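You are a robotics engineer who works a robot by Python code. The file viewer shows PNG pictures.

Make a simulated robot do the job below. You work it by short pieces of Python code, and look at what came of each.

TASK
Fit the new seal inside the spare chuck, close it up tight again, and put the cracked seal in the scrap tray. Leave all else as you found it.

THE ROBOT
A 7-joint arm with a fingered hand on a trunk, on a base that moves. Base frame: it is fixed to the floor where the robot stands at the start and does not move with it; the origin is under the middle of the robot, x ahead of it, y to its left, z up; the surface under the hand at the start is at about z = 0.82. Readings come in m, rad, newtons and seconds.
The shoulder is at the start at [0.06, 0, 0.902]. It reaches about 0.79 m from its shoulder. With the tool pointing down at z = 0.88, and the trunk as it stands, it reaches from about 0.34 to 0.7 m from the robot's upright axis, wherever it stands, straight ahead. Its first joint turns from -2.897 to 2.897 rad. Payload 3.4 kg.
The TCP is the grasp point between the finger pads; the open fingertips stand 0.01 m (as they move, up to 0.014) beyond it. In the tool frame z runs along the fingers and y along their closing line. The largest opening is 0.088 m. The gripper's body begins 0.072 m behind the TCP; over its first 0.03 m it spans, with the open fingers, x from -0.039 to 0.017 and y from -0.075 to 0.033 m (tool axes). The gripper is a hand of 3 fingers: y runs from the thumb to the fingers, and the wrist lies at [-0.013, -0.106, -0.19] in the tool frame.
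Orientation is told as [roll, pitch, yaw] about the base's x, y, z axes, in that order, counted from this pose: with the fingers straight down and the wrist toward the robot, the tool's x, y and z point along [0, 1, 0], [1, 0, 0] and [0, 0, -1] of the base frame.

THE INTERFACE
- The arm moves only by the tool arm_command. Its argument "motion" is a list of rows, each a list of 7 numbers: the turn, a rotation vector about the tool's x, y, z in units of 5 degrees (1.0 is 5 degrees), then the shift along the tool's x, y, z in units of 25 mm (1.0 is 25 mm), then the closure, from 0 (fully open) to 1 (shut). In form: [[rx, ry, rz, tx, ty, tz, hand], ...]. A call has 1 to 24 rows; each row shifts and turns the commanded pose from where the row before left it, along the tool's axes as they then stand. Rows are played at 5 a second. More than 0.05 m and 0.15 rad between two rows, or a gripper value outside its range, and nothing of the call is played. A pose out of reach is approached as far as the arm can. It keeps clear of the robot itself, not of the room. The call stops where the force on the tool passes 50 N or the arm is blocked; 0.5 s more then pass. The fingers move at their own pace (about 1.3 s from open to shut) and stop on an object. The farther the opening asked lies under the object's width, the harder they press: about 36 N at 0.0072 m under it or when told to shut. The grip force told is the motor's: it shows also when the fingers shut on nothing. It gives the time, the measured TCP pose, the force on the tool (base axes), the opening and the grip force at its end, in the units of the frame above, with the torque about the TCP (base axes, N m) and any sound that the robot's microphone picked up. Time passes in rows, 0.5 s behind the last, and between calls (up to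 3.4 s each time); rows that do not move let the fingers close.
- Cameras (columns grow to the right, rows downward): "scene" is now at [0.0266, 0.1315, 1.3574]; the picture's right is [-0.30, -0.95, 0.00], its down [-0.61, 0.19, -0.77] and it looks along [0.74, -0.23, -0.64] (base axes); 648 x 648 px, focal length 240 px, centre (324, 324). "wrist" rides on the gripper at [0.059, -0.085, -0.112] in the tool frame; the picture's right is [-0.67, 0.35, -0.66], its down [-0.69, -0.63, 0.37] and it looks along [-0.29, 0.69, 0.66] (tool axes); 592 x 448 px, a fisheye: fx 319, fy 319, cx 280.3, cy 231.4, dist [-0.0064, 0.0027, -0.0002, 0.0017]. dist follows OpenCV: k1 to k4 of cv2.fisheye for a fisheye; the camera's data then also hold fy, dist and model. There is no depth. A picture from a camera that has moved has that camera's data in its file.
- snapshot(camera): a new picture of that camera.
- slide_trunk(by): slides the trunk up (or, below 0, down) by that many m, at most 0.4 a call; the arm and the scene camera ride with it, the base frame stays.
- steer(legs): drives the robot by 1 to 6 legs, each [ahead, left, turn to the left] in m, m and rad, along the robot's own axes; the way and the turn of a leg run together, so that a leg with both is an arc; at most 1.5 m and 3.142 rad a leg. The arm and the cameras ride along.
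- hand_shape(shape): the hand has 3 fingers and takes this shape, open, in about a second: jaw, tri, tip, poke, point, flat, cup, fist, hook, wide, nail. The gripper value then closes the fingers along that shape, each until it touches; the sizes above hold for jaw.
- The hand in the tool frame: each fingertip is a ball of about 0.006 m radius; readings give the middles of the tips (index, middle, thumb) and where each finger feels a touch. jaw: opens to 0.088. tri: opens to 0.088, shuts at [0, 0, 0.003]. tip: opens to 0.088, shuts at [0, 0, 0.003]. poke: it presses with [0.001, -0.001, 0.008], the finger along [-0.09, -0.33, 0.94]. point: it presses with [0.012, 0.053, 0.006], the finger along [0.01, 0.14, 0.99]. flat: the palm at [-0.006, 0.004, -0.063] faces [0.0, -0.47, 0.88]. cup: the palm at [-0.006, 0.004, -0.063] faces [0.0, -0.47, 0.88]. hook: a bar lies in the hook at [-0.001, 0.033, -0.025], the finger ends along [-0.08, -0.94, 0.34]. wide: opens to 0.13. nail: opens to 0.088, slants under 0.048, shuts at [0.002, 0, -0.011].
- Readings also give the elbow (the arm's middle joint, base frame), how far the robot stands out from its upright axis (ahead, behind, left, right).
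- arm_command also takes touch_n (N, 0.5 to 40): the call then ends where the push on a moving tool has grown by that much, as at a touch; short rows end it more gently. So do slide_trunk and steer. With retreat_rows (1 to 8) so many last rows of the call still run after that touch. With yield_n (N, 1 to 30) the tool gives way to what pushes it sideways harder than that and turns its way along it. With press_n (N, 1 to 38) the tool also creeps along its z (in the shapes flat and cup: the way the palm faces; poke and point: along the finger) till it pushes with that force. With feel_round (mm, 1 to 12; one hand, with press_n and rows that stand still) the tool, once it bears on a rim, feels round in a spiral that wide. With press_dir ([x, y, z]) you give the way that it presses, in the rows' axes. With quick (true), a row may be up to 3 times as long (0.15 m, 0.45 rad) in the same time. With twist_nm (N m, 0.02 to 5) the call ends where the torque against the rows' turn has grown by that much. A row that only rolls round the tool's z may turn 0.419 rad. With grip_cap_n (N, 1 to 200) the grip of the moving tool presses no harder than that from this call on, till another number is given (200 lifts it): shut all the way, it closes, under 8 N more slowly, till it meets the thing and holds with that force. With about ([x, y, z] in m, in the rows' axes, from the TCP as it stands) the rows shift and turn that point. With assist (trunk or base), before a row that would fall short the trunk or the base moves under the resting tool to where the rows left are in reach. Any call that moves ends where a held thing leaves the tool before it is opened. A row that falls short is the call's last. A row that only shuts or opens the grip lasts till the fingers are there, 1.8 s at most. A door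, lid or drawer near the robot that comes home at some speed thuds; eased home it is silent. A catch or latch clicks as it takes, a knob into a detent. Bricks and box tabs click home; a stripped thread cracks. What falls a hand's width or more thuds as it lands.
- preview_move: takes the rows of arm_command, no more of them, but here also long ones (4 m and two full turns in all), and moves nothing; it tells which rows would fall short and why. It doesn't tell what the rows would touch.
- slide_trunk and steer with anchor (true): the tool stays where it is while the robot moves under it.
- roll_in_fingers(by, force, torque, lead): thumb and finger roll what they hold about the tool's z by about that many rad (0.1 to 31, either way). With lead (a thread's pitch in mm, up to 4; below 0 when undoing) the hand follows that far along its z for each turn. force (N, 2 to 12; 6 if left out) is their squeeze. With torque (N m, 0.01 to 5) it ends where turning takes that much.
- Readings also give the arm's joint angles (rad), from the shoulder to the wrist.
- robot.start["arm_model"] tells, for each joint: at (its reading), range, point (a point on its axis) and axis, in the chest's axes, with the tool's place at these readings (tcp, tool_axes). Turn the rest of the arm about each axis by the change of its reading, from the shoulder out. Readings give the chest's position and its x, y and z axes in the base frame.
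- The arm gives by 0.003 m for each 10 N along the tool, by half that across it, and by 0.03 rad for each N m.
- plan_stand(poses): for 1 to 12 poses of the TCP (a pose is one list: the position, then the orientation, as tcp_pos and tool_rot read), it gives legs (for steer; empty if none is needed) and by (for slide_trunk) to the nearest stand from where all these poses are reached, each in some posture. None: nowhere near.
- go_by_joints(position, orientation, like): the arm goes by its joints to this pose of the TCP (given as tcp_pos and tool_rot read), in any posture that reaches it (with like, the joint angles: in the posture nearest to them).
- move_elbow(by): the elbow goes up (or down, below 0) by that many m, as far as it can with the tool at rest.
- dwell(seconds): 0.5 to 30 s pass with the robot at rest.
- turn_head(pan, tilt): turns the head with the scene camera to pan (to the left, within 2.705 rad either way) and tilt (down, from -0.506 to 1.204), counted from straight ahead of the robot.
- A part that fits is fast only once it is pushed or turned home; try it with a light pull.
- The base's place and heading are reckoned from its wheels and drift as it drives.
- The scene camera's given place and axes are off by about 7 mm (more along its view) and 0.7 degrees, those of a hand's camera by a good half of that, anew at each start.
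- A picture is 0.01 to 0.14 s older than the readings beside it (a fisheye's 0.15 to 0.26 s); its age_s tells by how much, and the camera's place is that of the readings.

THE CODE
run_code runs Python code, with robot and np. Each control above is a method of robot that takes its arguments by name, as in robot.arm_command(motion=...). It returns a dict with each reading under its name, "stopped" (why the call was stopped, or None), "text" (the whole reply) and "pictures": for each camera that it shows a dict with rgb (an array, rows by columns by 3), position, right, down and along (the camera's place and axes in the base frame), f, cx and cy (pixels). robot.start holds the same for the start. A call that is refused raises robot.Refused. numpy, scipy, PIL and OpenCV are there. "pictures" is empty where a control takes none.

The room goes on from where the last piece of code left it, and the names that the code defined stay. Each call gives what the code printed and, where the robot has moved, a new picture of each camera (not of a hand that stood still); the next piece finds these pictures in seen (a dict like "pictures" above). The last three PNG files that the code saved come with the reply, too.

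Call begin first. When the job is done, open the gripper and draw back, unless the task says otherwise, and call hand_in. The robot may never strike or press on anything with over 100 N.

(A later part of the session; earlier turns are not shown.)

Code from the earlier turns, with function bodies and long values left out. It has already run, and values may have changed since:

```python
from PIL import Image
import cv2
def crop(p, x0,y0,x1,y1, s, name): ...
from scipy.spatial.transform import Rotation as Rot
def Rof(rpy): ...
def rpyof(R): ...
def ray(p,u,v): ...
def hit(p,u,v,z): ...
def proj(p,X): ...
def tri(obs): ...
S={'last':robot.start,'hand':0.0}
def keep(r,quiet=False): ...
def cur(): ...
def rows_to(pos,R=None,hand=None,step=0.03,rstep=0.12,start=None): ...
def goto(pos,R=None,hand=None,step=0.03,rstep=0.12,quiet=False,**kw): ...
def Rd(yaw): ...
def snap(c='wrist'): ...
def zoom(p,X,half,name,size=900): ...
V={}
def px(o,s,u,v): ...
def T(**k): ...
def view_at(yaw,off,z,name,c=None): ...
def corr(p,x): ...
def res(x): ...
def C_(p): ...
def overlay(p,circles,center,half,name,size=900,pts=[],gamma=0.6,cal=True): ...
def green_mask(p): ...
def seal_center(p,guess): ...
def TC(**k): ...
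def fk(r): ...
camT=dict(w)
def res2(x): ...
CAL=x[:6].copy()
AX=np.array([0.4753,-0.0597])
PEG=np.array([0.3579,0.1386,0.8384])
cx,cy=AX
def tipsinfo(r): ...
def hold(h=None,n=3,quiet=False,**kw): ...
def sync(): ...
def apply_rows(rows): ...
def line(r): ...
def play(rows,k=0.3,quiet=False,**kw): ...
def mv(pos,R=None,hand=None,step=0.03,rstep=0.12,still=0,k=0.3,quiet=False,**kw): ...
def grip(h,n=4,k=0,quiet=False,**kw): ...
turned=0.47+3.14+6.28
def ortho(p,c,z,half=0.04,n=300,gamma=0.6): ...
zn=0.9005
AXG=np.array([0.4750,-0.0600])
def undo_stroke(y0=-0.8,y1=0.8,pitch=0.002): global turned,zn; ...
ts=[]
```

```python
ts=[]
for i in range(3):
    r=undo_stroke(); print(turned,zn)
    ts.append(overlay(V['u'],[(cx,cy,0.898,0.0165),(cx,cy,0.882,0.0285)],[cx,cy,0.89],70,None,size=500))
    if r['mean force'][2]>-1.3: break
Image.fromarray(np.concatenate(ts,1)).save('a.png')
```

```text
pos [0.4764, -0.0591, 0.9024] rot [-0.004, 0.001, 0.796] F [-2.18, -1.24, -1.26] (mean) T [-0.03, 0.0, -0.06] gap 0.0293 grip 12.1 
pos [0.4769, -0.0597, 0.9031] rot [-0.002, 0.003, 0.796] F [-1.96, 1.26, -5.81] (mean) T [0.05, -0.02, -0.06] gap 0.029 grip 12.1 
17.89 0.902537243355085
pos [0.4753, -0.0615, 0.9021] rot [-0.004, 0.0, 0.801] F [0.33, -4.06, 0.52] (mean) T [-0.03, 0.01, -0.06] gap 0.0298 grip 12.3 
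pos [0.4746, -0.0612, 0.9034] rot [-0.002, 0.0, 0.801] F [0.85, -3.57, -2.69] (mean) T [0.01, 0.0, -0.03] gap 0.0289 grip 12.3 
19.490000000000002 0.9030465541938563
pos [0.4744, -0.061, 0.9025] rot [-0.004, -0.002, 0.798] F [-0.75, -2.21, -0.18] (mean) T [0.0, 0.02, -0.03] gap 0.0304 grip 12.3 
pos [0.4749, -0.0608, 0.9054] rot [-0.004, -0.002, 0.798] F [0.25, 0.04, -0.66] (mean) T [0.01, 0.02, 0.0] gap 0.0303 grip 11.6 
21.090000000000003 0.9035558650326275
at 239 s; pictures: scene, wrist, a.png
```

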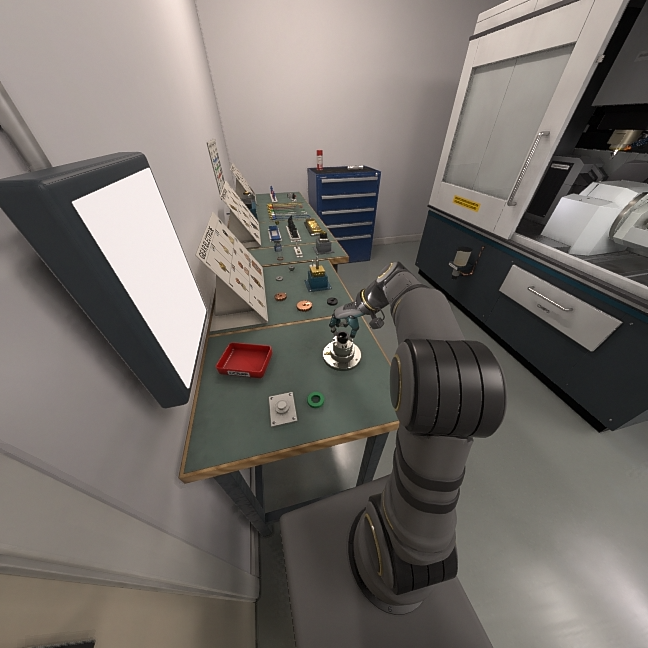

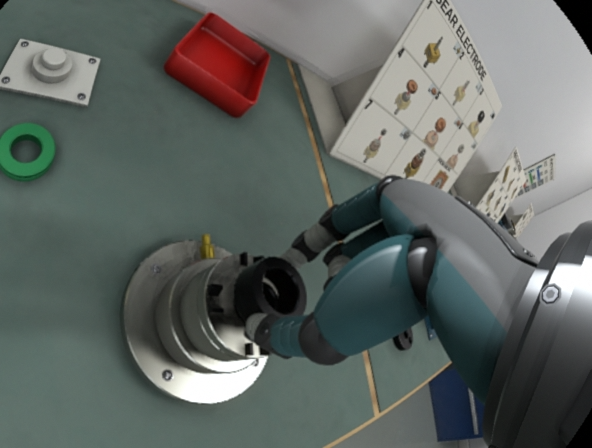

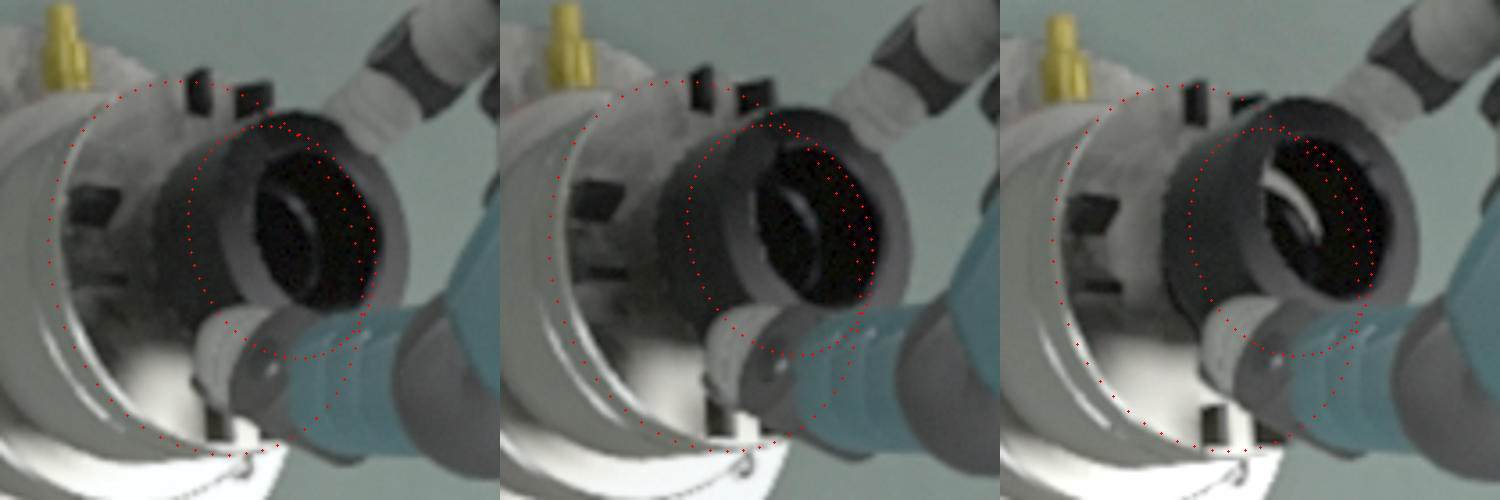

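```python
r=mv([*AXG,0.925],Rd(0.8),step=0.004,still=3,touch_n=4);tipsinfo(r)
V['n1']=snap()
r=mv([*AXG,0.95],Rd(0.8),step=0.01,quiet=True)
r=mv([0.45,-0.10,0.95],Rd(0.0),step=0.02,still=3);tipsinfo(r)
V['n2']=snap()
overlay(V['n1'],[(cx,cy,0.882,0.0285)],[cx,cy,0.90],80,'a.png')
overlay(V['n2'],[(cx,cy,0.882,0.0285)],[cx,cy,0.88],70,'b.png');
```

```text
pos [0.4749, -0.0599, 0.924] rot [-0.004, -0.002, 0.798] F [-0.36, 0.25, -0.48] (mean) T [-0.02, 0.01, -0.03] gap 0.0303 grip 11.2 
tips tool [[0.0005, 0.023, 0.0027], [-0.0068, -0.0022, -0.0487], [-0.0001, -0.0184, 0.0018]] base [[0.4906, -0.0431, 0.9213], [0.478, -0.0662, 0.9727], [0.4621, -0.0731, 0.9222]]
pos [0.4511, -0.0999, 0.951] rot [0.0, 0.003, 0.004] F [-0.41, -0.44, -0.71] (mean) T [0.02, -0.01, 0.01] gap 0.0302 grip 12.2 
tips tool [[0.0001, 0.0232, 0.003], [-0.0068, -0.0022, -0.0487], [0.0001, -0.019, 0.0018]] base [[0.4743, -0.0997, 0.9479], [0.4491, -0.1067, 0.9997], [0.4321, -0.0999, 0.9493]]
a.png origin 167 225 scale 5.625
b.png origin 109 184 scale 6.428571428571429
at 244 s; pictures: scene, wrist, a.png, b.png
```

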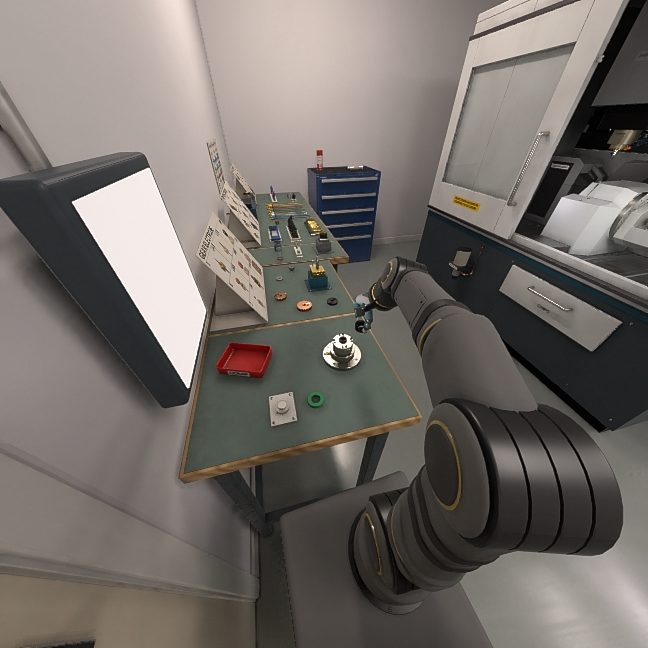

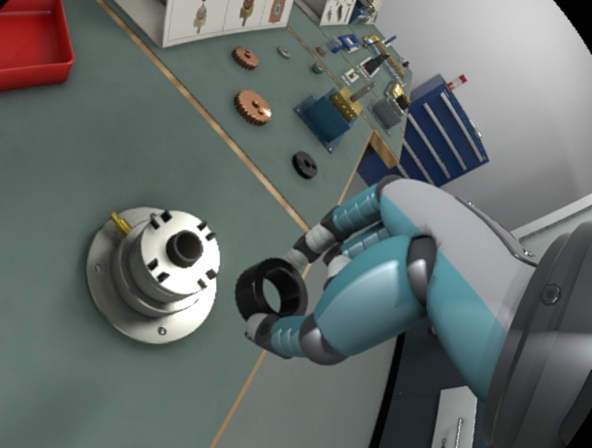

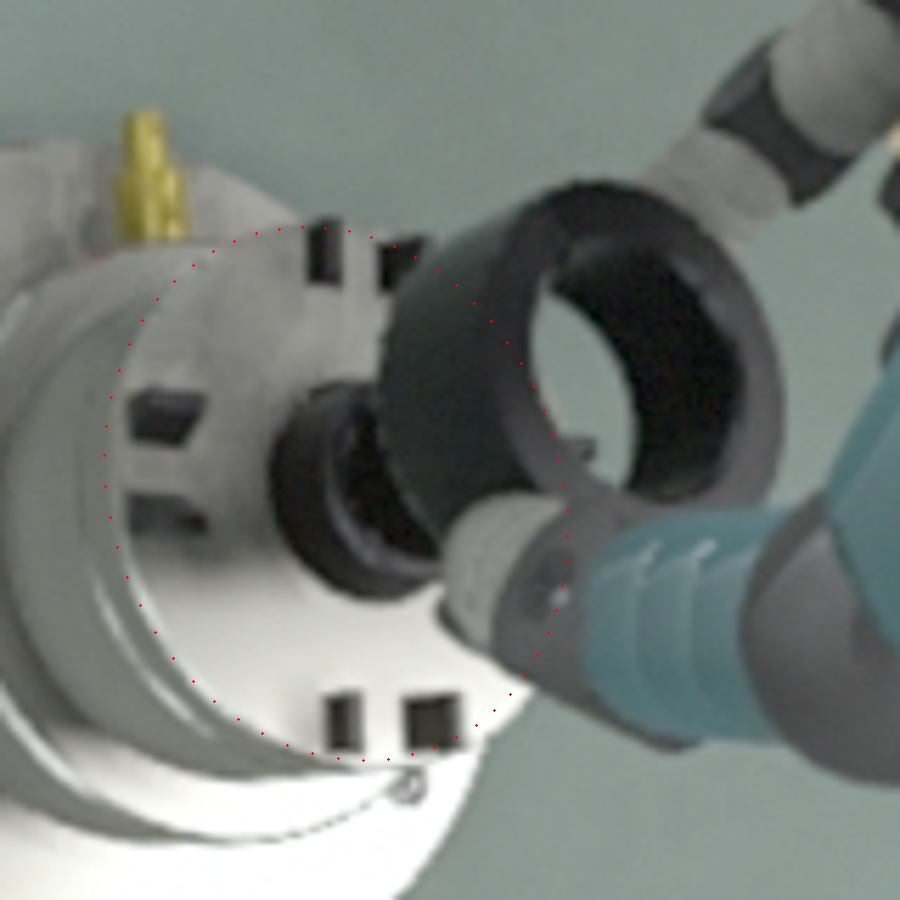

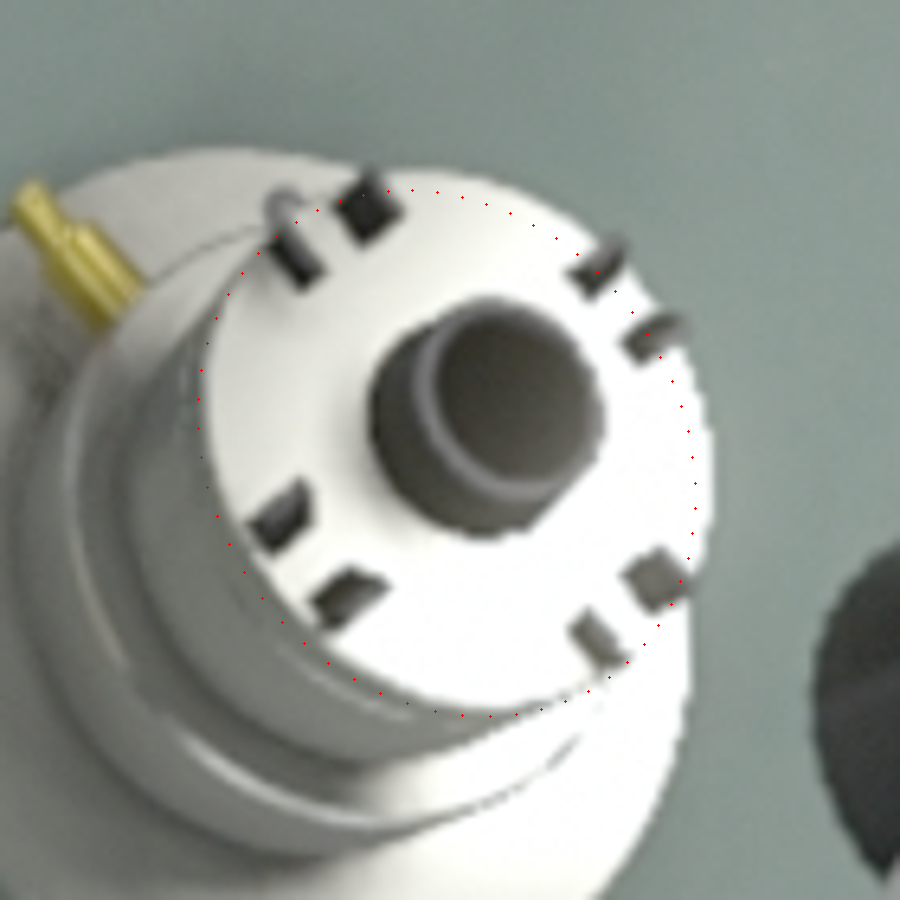

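```python
def circ3(c,axis,r,n=60):
    axis=np.array(axis,float);axis/=np.linalg.norm(axis);a=np.cross(axis,[1,0,0.1]);a/=np.linalg.norm(a);b=np.cross(axis,a)
    t=np.linspace(0,2*np.pi,n,endpoint=False);return np.array(c)+r*(np.outer(np.cos(t),a)+np.outer(np.sin(t),b))
def over3(p,cam,ptsets,uv0,half,name=None,size=900,gamma=0.6):
    u,v=[int(round(a)) for a in uv0];s=size/(2*half)
    a=np.array(Image.fromarray((255*(p['rgb']/255.)**gamma).astype(np.uint8)).crop((u-half,v-half,u+half,v+half)).resize((size,size),Image.BICUBIC))
    cols=[(255,0,0),(255,255,0),(0,255,255),(255,0,255)]
    for i,X in enumerate(ptsets):
        for uu,vv in proj(cam,X): cv2.circle(a,(int((uu+.5-u+half)*s),int((vv+.5-v+half)*s)),1,cols[i%4],-1)
    if name: Image.fromarray(a).save(name); print(name,'origin',u-half,v-half,'scale',s)
    return a
camTc=corr(camT,CAL)
r=mv([0.40,0.06,0.95],Rd(0),quiet=True)
r=mv([PEG[0]-0.002,PEG[1],0.885],Rd(0),step=0.02,still=3);tipsinfo(r);print(r['joint angles'])
V['n3']=snap()
nc=np.array([0,0.002,-0.002])
over3(V['n3'],camTc,[np.r_[circ3(nc,[0,0,1],0.0165),circ3(nc,[0,0,1],0.0105)],np.r_[circ3(nc+[0,0,0.016],[0,0,1],0.0165),circ3(nc+[0,0,0.016],[0,0,1],0.0105)]],(270,295),50,'a.png')
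overlay(V['n3'],[(*PEG,0.0095),(PEG[0],PEG[1],0.831,0.016)],PEG,60,'b.png');
```

```text
pos [0.3571, 0.1371, 0.8845] rot [0.0, 0.0, -0.003] F [-0.2, 0.7, -0.91] (mean) T [0.0, 0.02, -0.01] gap 0.0303 grip 12.1 
tips tool [[0.0, 0.0217, 0.0035], [-0.0068, -0.0022, -0.0487], [0.0001, -0.019, 0.0018]] base [[0.3788, 0.137, 0.881], [0.3549, 0.1303, 0.9332], [0.3381, 0.1373, 0.8827]]
[0.105, -0.501, 0.545, 2.353, -0.037, 0.637, 0.485]
a.png origin 220 245 scale 9.0
b.png origin 166 248 scale 7.5
at 248 s; pictures: scene, wrist, a.png, b.png
```

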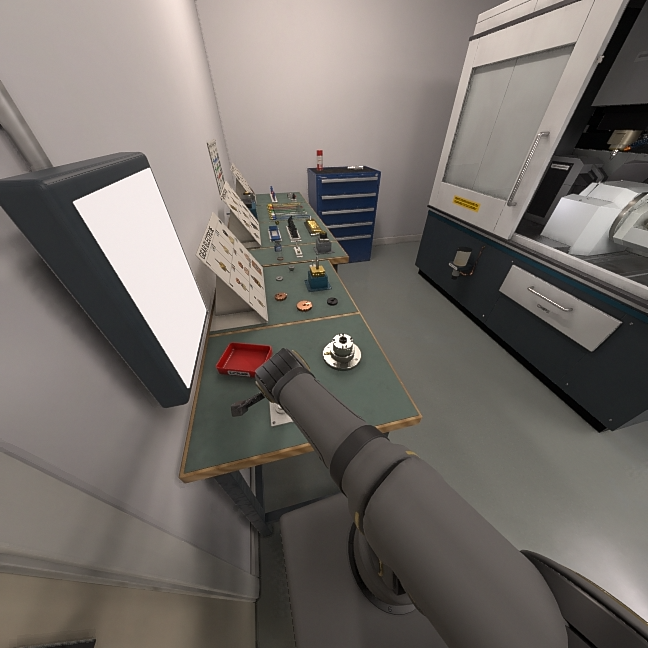

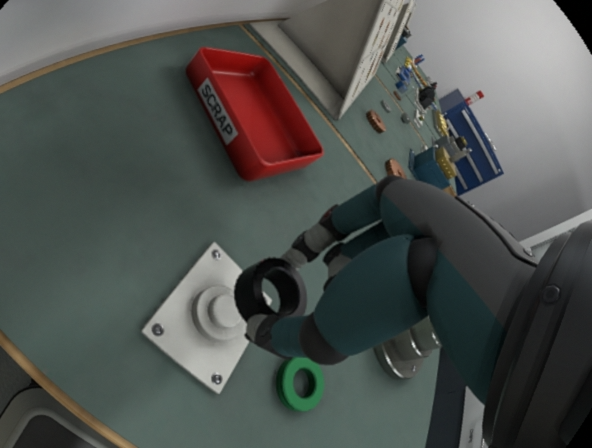

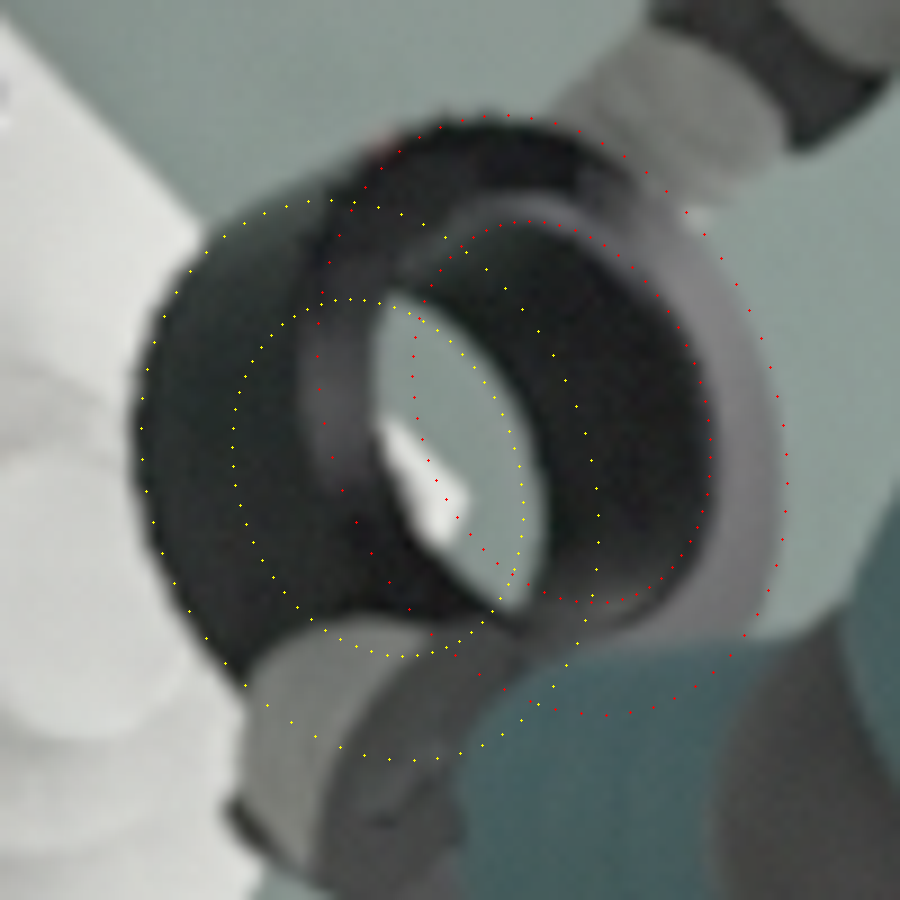

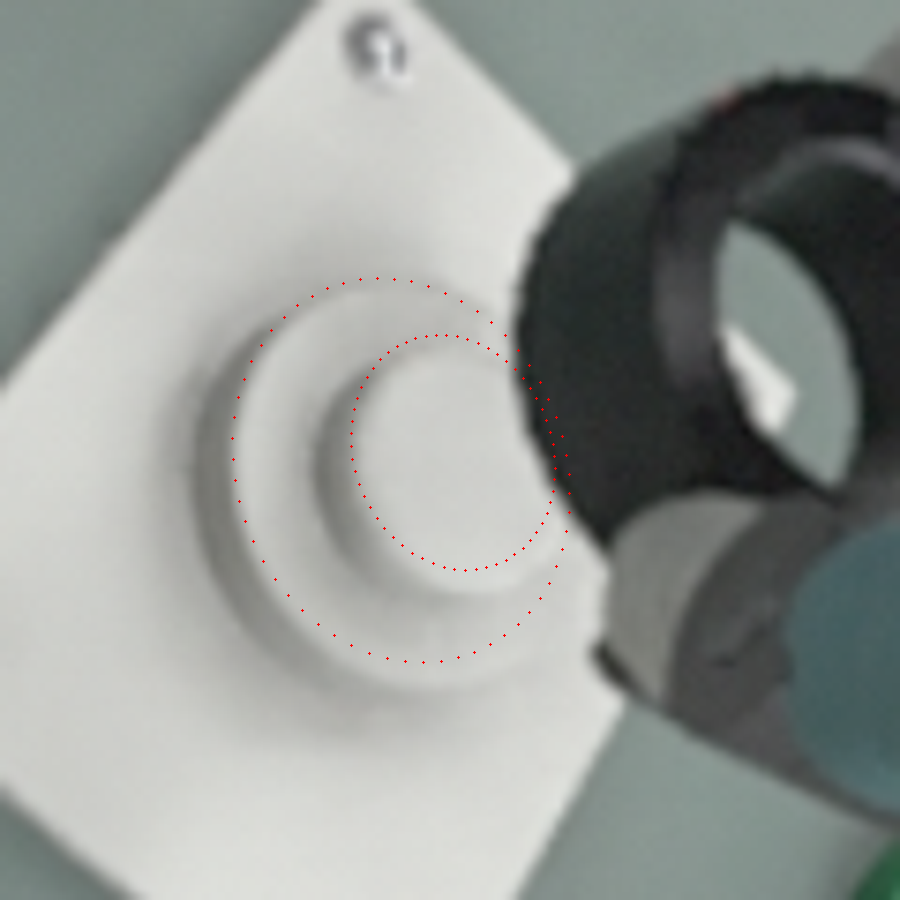

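```python
r=mv([0.3560,0.1376,0.860],Rd(0),step=0.01,still=2)
r=mv([0.3560,0.1376,0.841],Rd(0),step=0.002,touch_n=2.5)
r=grip(1.0,3)
V['n4']=snap()
overlay(V['n4'],[(0.3574,0.1376,0.831,0.016)],PEG,60,'b.png');
```

```text
pos [0.3571, 0.1377, 0.859] rot [-0.002, 0.001, 0.004] F [0.23, 0.27, -0.5] (mean) T [0.0, 0.0, -0.01] gap 0.0303 grip 11.6 
pos [0.3568, 0.1376, 0.8453] rot [-0.002, 0.001, 0.005] F [-0.4, -0.5, 0.2]  T [-0.01, -0.02, -0.02] gap 0.0299 grip 12.2 STOP stopped in row 10: the force on the tool changed by as much as was asked; the commanded pose now lies on the row's line, as far along as the tool got
pos [0.3546, 0.1375, 0.8455] rot [-0.002, -0.001, 0.005] F [0.32, 0.23, 0.84] (mean) T [0.0, -0.09, 0.01] gap 0.0304 grip 12.1 
b.png origin 210 234 scale 7.5
at 252 s; pictures: scene, wrist, b.png
```

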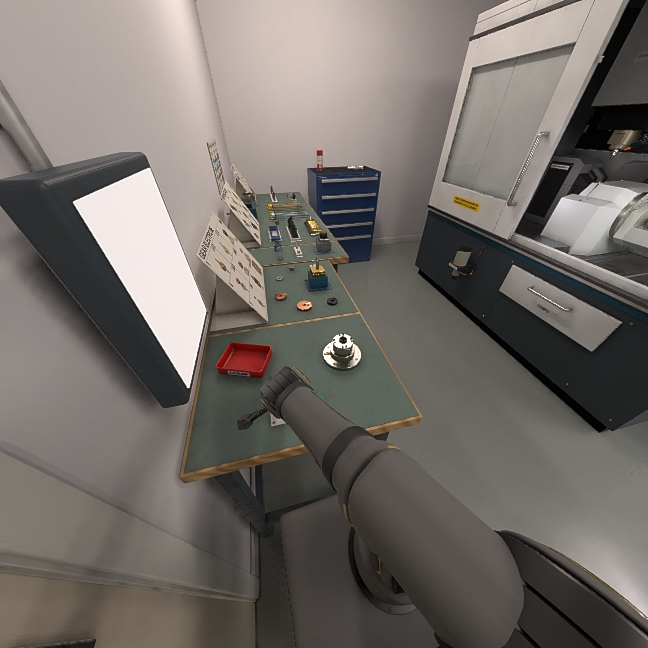

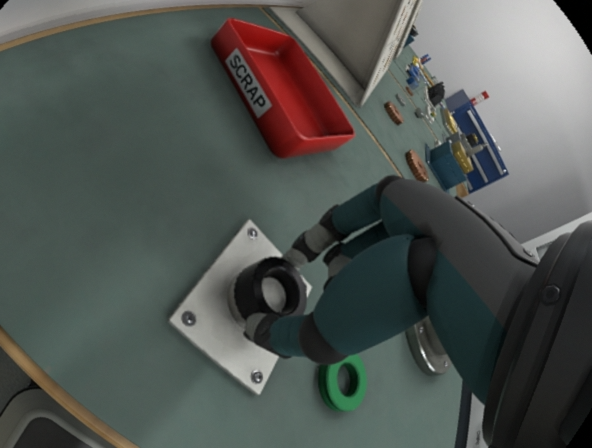

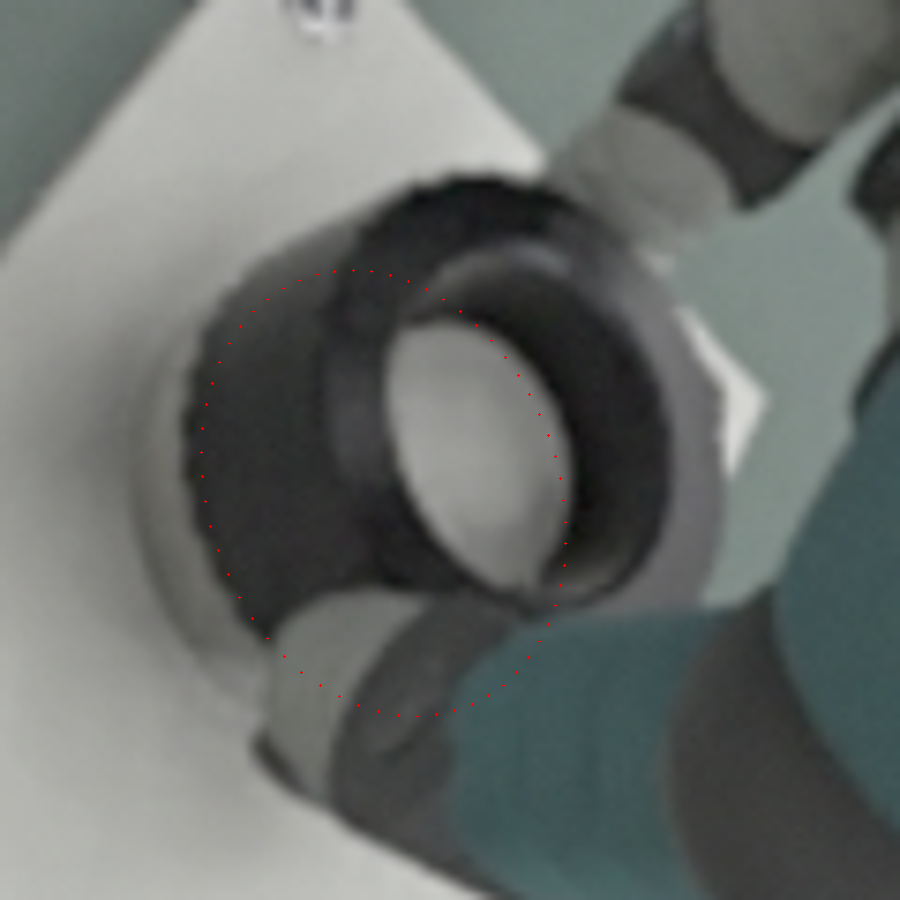

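```python
grip(0.42,4,quiet=True)
r=mv([0.3565,0.1376,0.90],Rd(0),step=0.015,quiet=True)
V['n5']=snap()
overlay(V['n5'],[(0.3574,0.1376,0.831,0.016),(0.3574,0.1376,0.847,0.0165)],PEG,60,'b.png');
r=mv([0.42,0.03,0.95],Rd(0),hand=0,quiet=True)
r=robot.hand_shape(shape='tri');S['last']=r;S['hand']=0;print(r['fingertips'])
r=mv([*AXG,0.93],Rd(0),hand=0.05,still=2);tipsinfo(r)
r=mv([*AXG,0.875],Rd(0),step=0.005,touch_n=3);tipsinfo(r)
V['s0']=snap()
overlay(V['s0'],[(cx,cy,0.883,0.0285)],[cx,cy,0.87],110,'a.png');
```

```text
b.png origin 155 254 scale 7.5
[[0.0064, 0.0492, 0.0018], [-0.0071, 0.0472, 0.0038], [0.0012, -0.0498, 0.0016]]
pos [0.4741, -0.0566, 0.928] rot [-0.002, -0.001, -0.004] F [0.65, -0.15, -0.04] (mean) T [-0.01, 0.01, -0.02] gap 0.0802 grip 0.1 
tips tool [[0.0068, 0.0486, 0.0033], [-0.0072, 0.0478, 0.0023], [0.0001, -0.0482, 0.0015]] base [[0.5227, -0.05, 0.9247], [0.5219, -0.064, 0.9258], [0.4259, -0.0563, 0.9265]]
pos [0.4756, -0.0598, 0.8768] rot [-0.002, -0.001, -0.004] F [0.2, -0.5, -0.3]  T [-0.04, -0.02, -0.02] gap 0.0802 grip 0.1 
tips tool [[0.0068, 0.0486, 0.0033], [-0.0072, 0.0478, 0.0023], [0.0001, -0.0482, 0.0015]] base [[0.5242, -0.0532, 0.8735], [0.5234, -0.0672, 0.8746], [0.4274, -0.0595, 0.8753]]
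a.png origin 159 186 scale 4.090909090909091
at 264 s; pictures: scene, wrist, b.png, a.png
```

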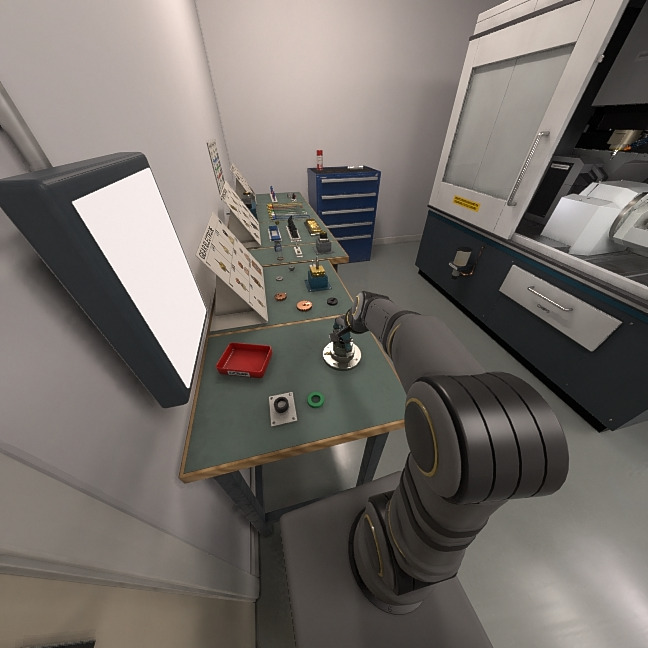

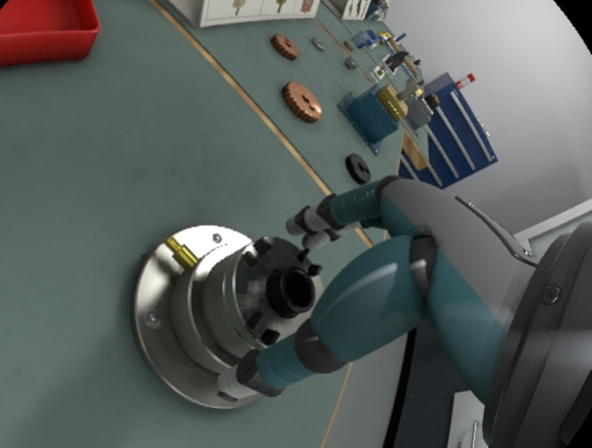

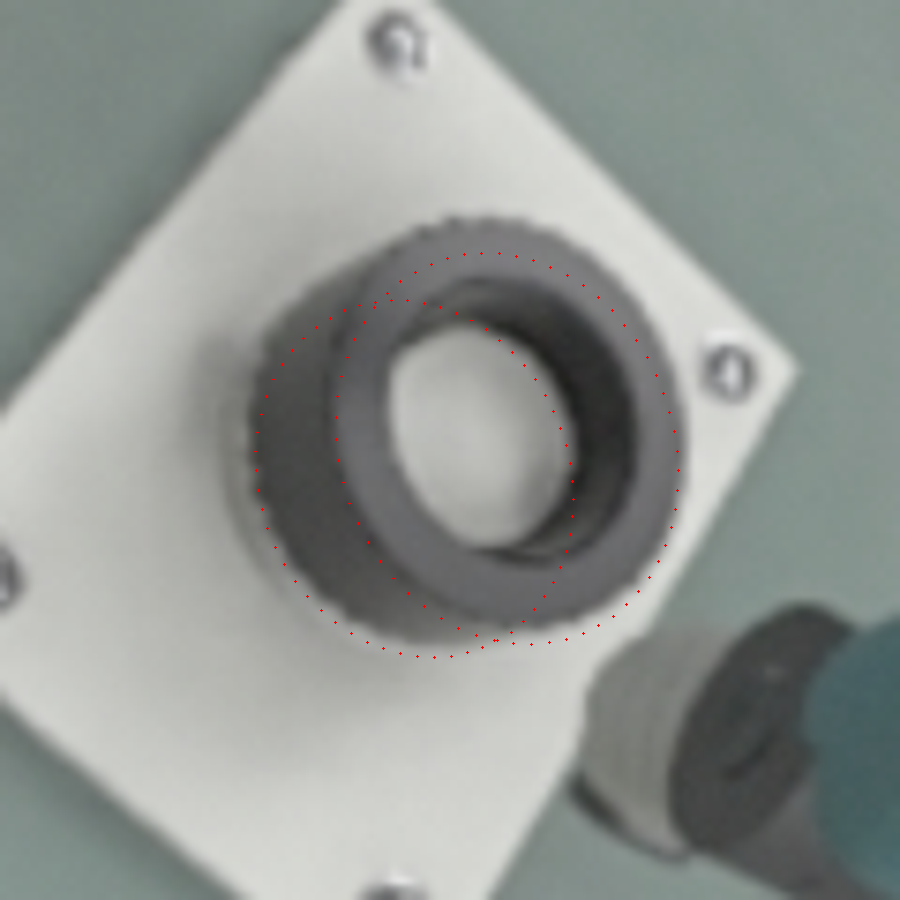

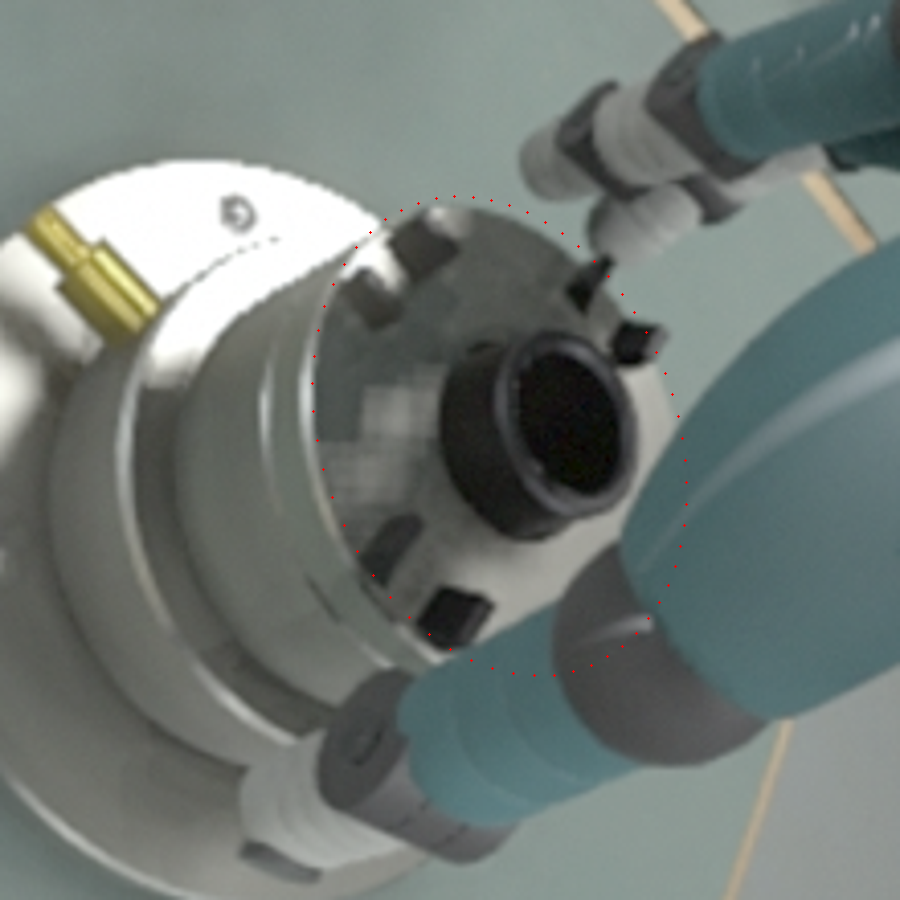

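```python
r=mv([*AXG,0.874],Rd(0),step=0.005,quiet=True)
r=grip(1.0,8,grip_cap_n=15);tipsinfo(r);print(r.get('touch'))
V['s1']=snap(); V['s1']['tcp']=cur()
r=mv([*AXG,0.882],Rd(0),step=0.002,still=3,k=0,touch_n=8);tipsinfo(r)
V['s2']=snap()
a=[over3(V[k],C_(V[k]),[circ3([cx,cy,0.853],[0,0,1],0.0285)],(260,300),110,None,size=700) for k in ['s1','s2']]
Image.fromarray(np.concatenate(a,1)).save('a.png')
```

```text
pos [0.4777, -0.0609, 0.8739] rot [-0.002, -0.001, -0.004] F [-0.29, -0.25, 0.03] (mean) T [0.0, -0.03, 0.0] gap 0.0511 grip 15.0 
tips tool [[0.0075, 0.0323, 0.0023], [-0.0066, 0.0323, 0.0031], [-0.0002, -0.0317, 0.0033]] base [[0.51, -0.0535, 0.8716], [0.51, -0.0676, 0.8708], [0.446, -0.061, 0.8706]]
[[0.0072, 0.028, 0.0023], [-0.007, 0.0282, 0.003], [0.0003, -0.0292, 0.0021]]
pos [0.4748, -0.0605, 0.8821] rot [0.002, -0.003, 0.001] F [1.53, -1.63, -3.71] (mean) T [0.01, 0.01, -0.07] gap 0.0504 grip 14.4 
tips tool [[0.0075, 0.0323, 0.0023], [-0.0066, 0.0323, 0.0031], [-0.0002, -0.0317, 0.0033]] base [[0.5071, -0.053, 0.8799], [0.5071, -0.0671, 0.8791], [0.4431, -0.0607, 0.8787]]
at 268 s; pictures: scene, wrist, a.png
```

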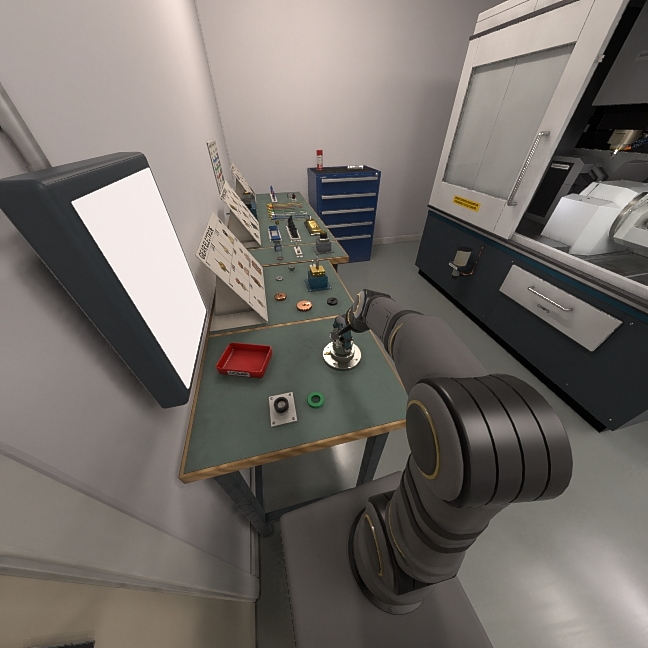

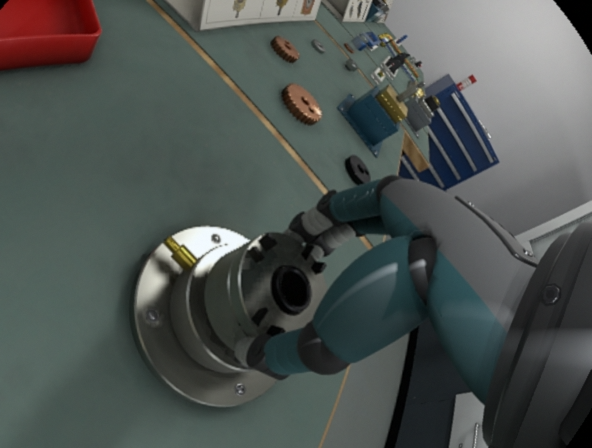

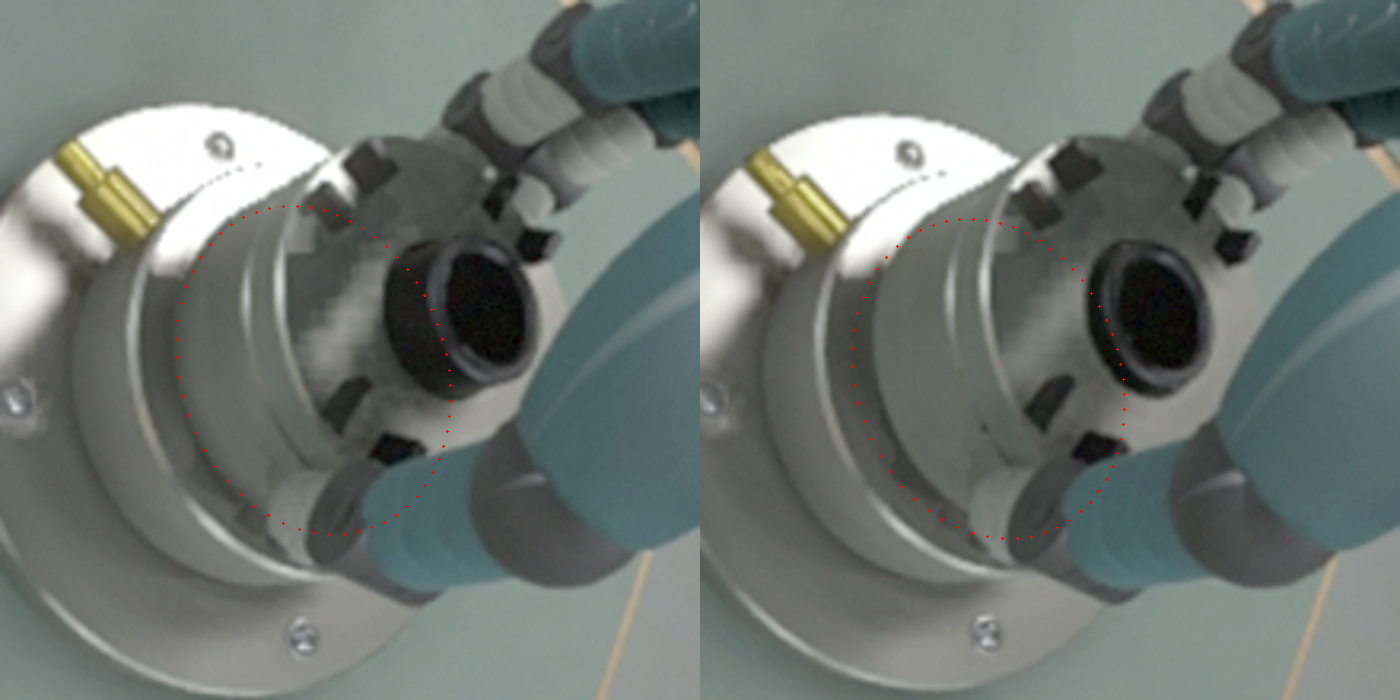

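```python
r=mv([0.4758,-0.0605,0.895],Rd(0),step=0.003,still=3,k=0,touch_n=8)
if not r['stopped']:
    r=mv([0.4758,-0.0605,0.93],Rd(0),step=0.004,still=3,k=0,touch_n=8);tipsinfo(r)
V['s3']=snap(); V['s3']['tcp']=cur()
over3(V['s3'],C_(V['s3']),[circ3([cx,cy,0.853],[0,0,1],0.0285)],(235,300),110,'a.png');
```

```text
pos [0.4755, -0.0595, 0.8939] rot [0.002, -0.003, 0.001] F [0.41, -0.62, -3.29] (mean) T [-0.01, 0.02, 0.01] gap 0.048 grip 15.1 
pos [0.4748, -0.0606, 0.9316] rot [0.002, -0.004, 0.001] F [-0.1, 0.42, -3.0] (mean) T [0.01, -0.03, 0.01] gap 0.0477 grip 15.3 
tips tool [[0.0075, 0.0323, 0.0023], [-0.0067, 0.0317, 0.0037], [-0.0009, -0.0318, 0.0015]] base [[0.5071, -0.0531, 0.9294], [0.5065, -0.0673, 0.928], [0.443, -0.0615, 0.93]]
a.png origin 125 190 scale 4.090909090909091
at 273 s; pictures: scene, wrist, a.png
```

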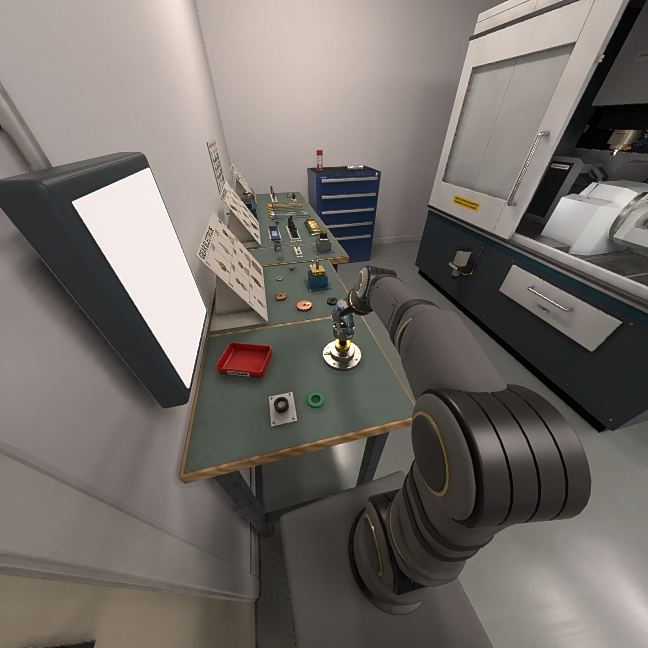

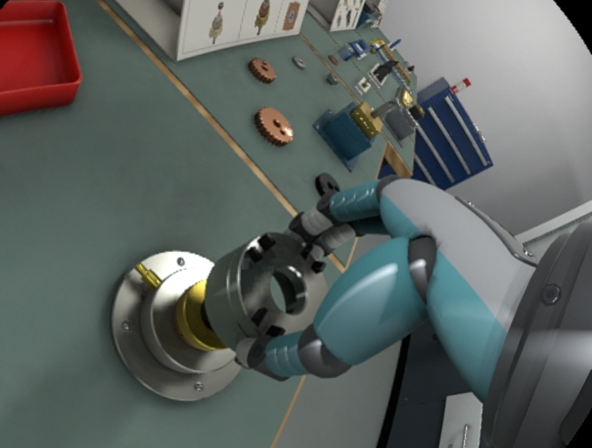

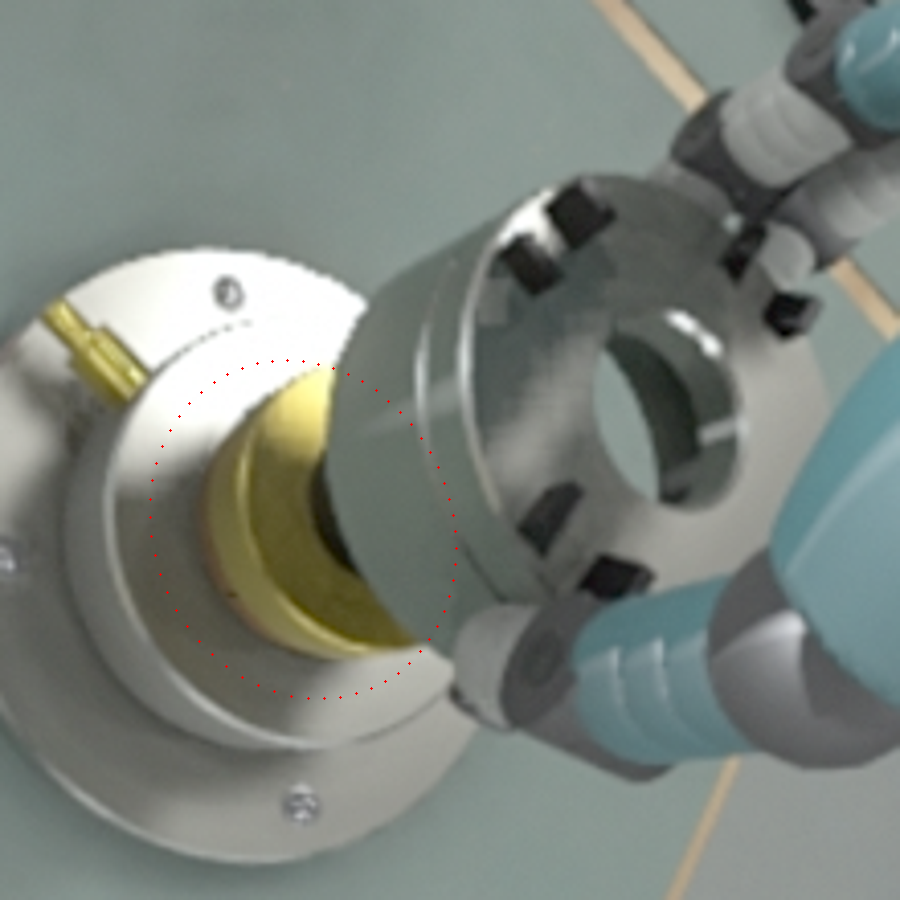

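```python
SL=np.array([0.480,0.068])
r=mv([*SL,0.93],Rd(0),step=0.015,quiet=True)
r=mv([*SL,0.852],Rd(0),step=0.012,still=2)
V['s4']=snap()
r=mv([*SL,0.836],Rd(0),step=0.002,touch_n=4)
r=grip(1.0,3);tipsinfo(r)
V['s5']=snap();V['s5']['tcp']=cur()
over3(V['s5'],C_(V['s5']),[circ3([*SL,0.82],[0,0,1],0.0285)],(260,300),110,'a.png');
```

```text
pos [0.4793, 0.0677, 0.8529] rot [0.0, -0.003, 0.003] F [0.16, -0.2, -2.82] (mean) T [0.02, -0.01, -0.01] gap 0.0482 grip 15.8 
pos [0.48, 0.0682, 0.8414] rot [0.0, -0.004, 0.001] F [-1.6, -0.4, -1.3]  T [0.02, 0.0, -0.02] gap 0.0482 grip 15.3 STOP stopped in row 9: the force on the tool changed by as much as was asked; the commanded pose now lies on the row's line, as far along as the tool got
pos [0.4802, 0.0684, 0.8415] rot [0.002, -0.004, 0.003] F [-1.38, 0.17, -1.73] (mean) T [0.01, -0.04, 0.04] gap 0.0482 grip 15.1 
tips tool [[0.0073, 0.0326, 0.0034], [-0.0073, 0.0312, 0.0029], [0.0003, -0.0319, 0.0018]] base [[0.5128, 0.0758, 0.8382], [0.5114, 0.0612, 0.8387], [0.4483, 0.0686, 0.8396]]
a.png origin 150 190 scale 4.090909090909091
at 281 s; pictures: scene, wrist, a.png
```

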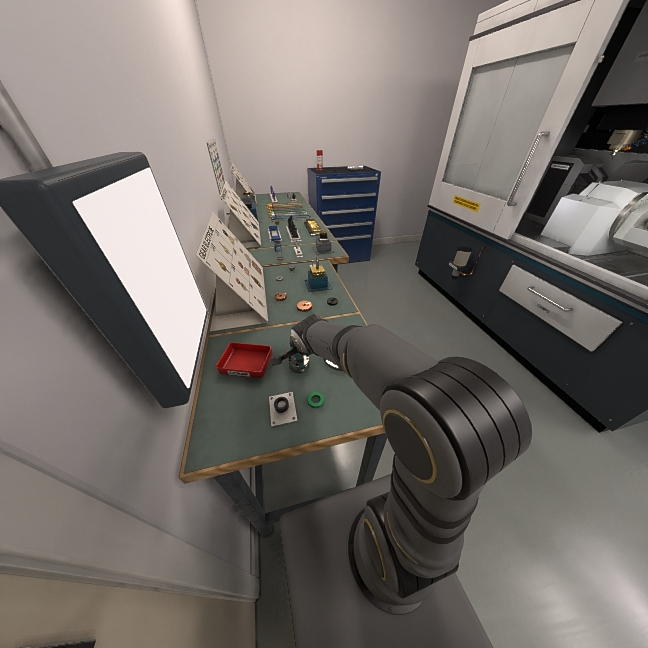

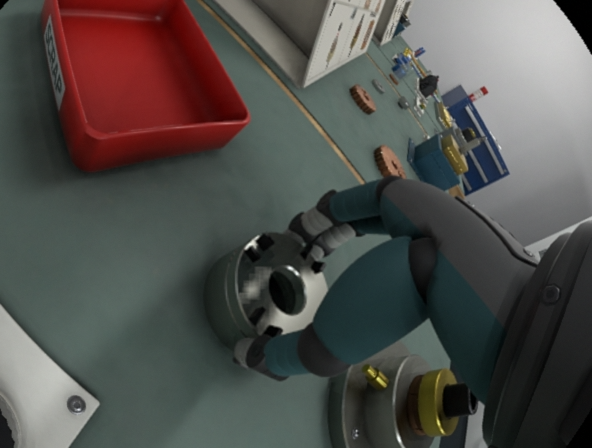

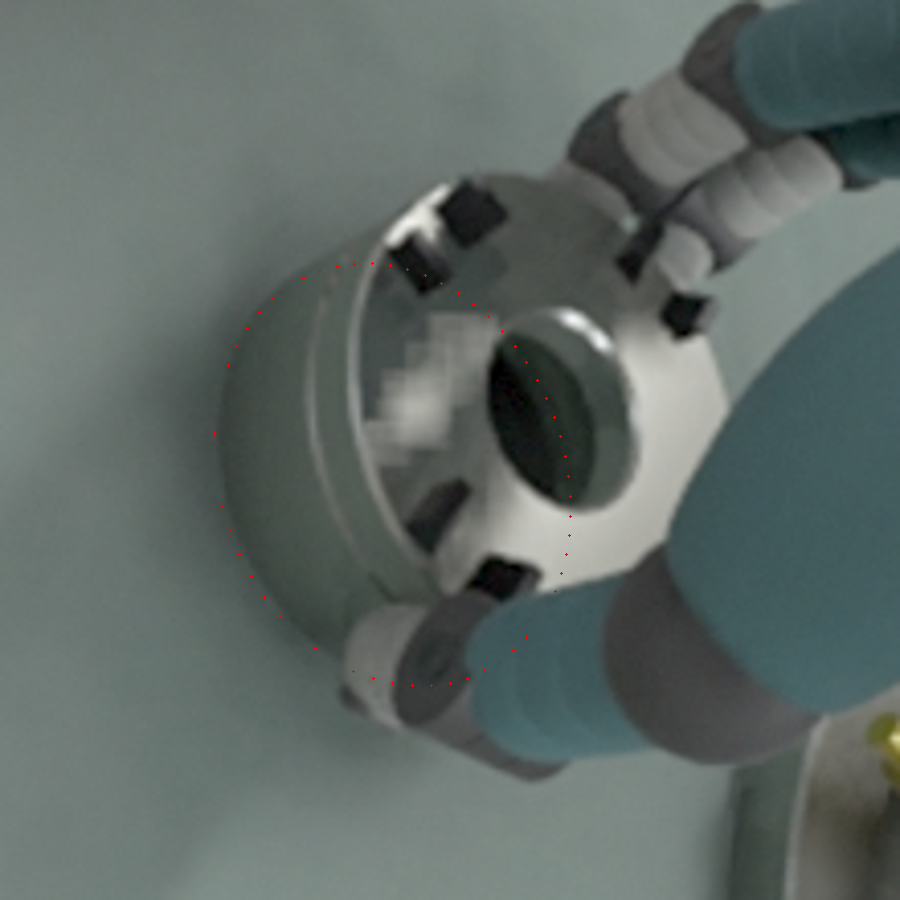

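```python
r=mv([*SL,0.8405],Rd(0),step=0.001,still=2,k=0)
grip(0.05,5,quiet=True)
r=mv([*SL,0.93],Rd(0),step=0.015,quiet=True)
r=mv([0.46,-0.06,0.95],Rd(0),quiet=True)
r=mv([0.44,-0.135,0.92],Rd(0),still=3);V['t1']=snap()
r=mv([0.47,-0.15,0.905],Rof([0,-0.55,0]),still=3);V['t2']=snap()
circ=[(cx,cy,0.853,0.036),(cx,cy,0.853,0.0205),(cx,cy,0.861,0.0205),(cx,cy,0.873,0.023),(cx,cy,0.891,0.0105)]
overlay(V['t1'],circ,[cx,cy,0.868],65,'a.png');overlay(V['t2'],circ,[cx,cy,0.868],70,'b.png');
```

```text
pos [0.4805, 0.0686, 0.8415] rot [0.005, 0.001, 0.004] F [-1.38, 0.35, 0.06] (mean) T [-0.05, -0.04, 0.02] gap 0.0482 grip 14.9 
pos [0.4381, -0.1358, 0.9184] rot [0.002, 0.005, -0.004] F [0.03, -0.19, -0.32] (mean) T [0.01, -0.02, 0.02] gap 0.0797 grip 0.1 
pos [0.4685, -0.1494, 0.9058] rot [0.002, -0.55, -0.004] F [-0.09, 0.07, 0.52] (mean) T [0.05, -0.02, 0.03] gap 0.0797 grip 0.1 
a.png origin 98 125 scale 6.923076923076923
b.png origin 29 145 scale 6.428571428571429
at 291 s; pictures: scene, wrist, a.png, b.png
```

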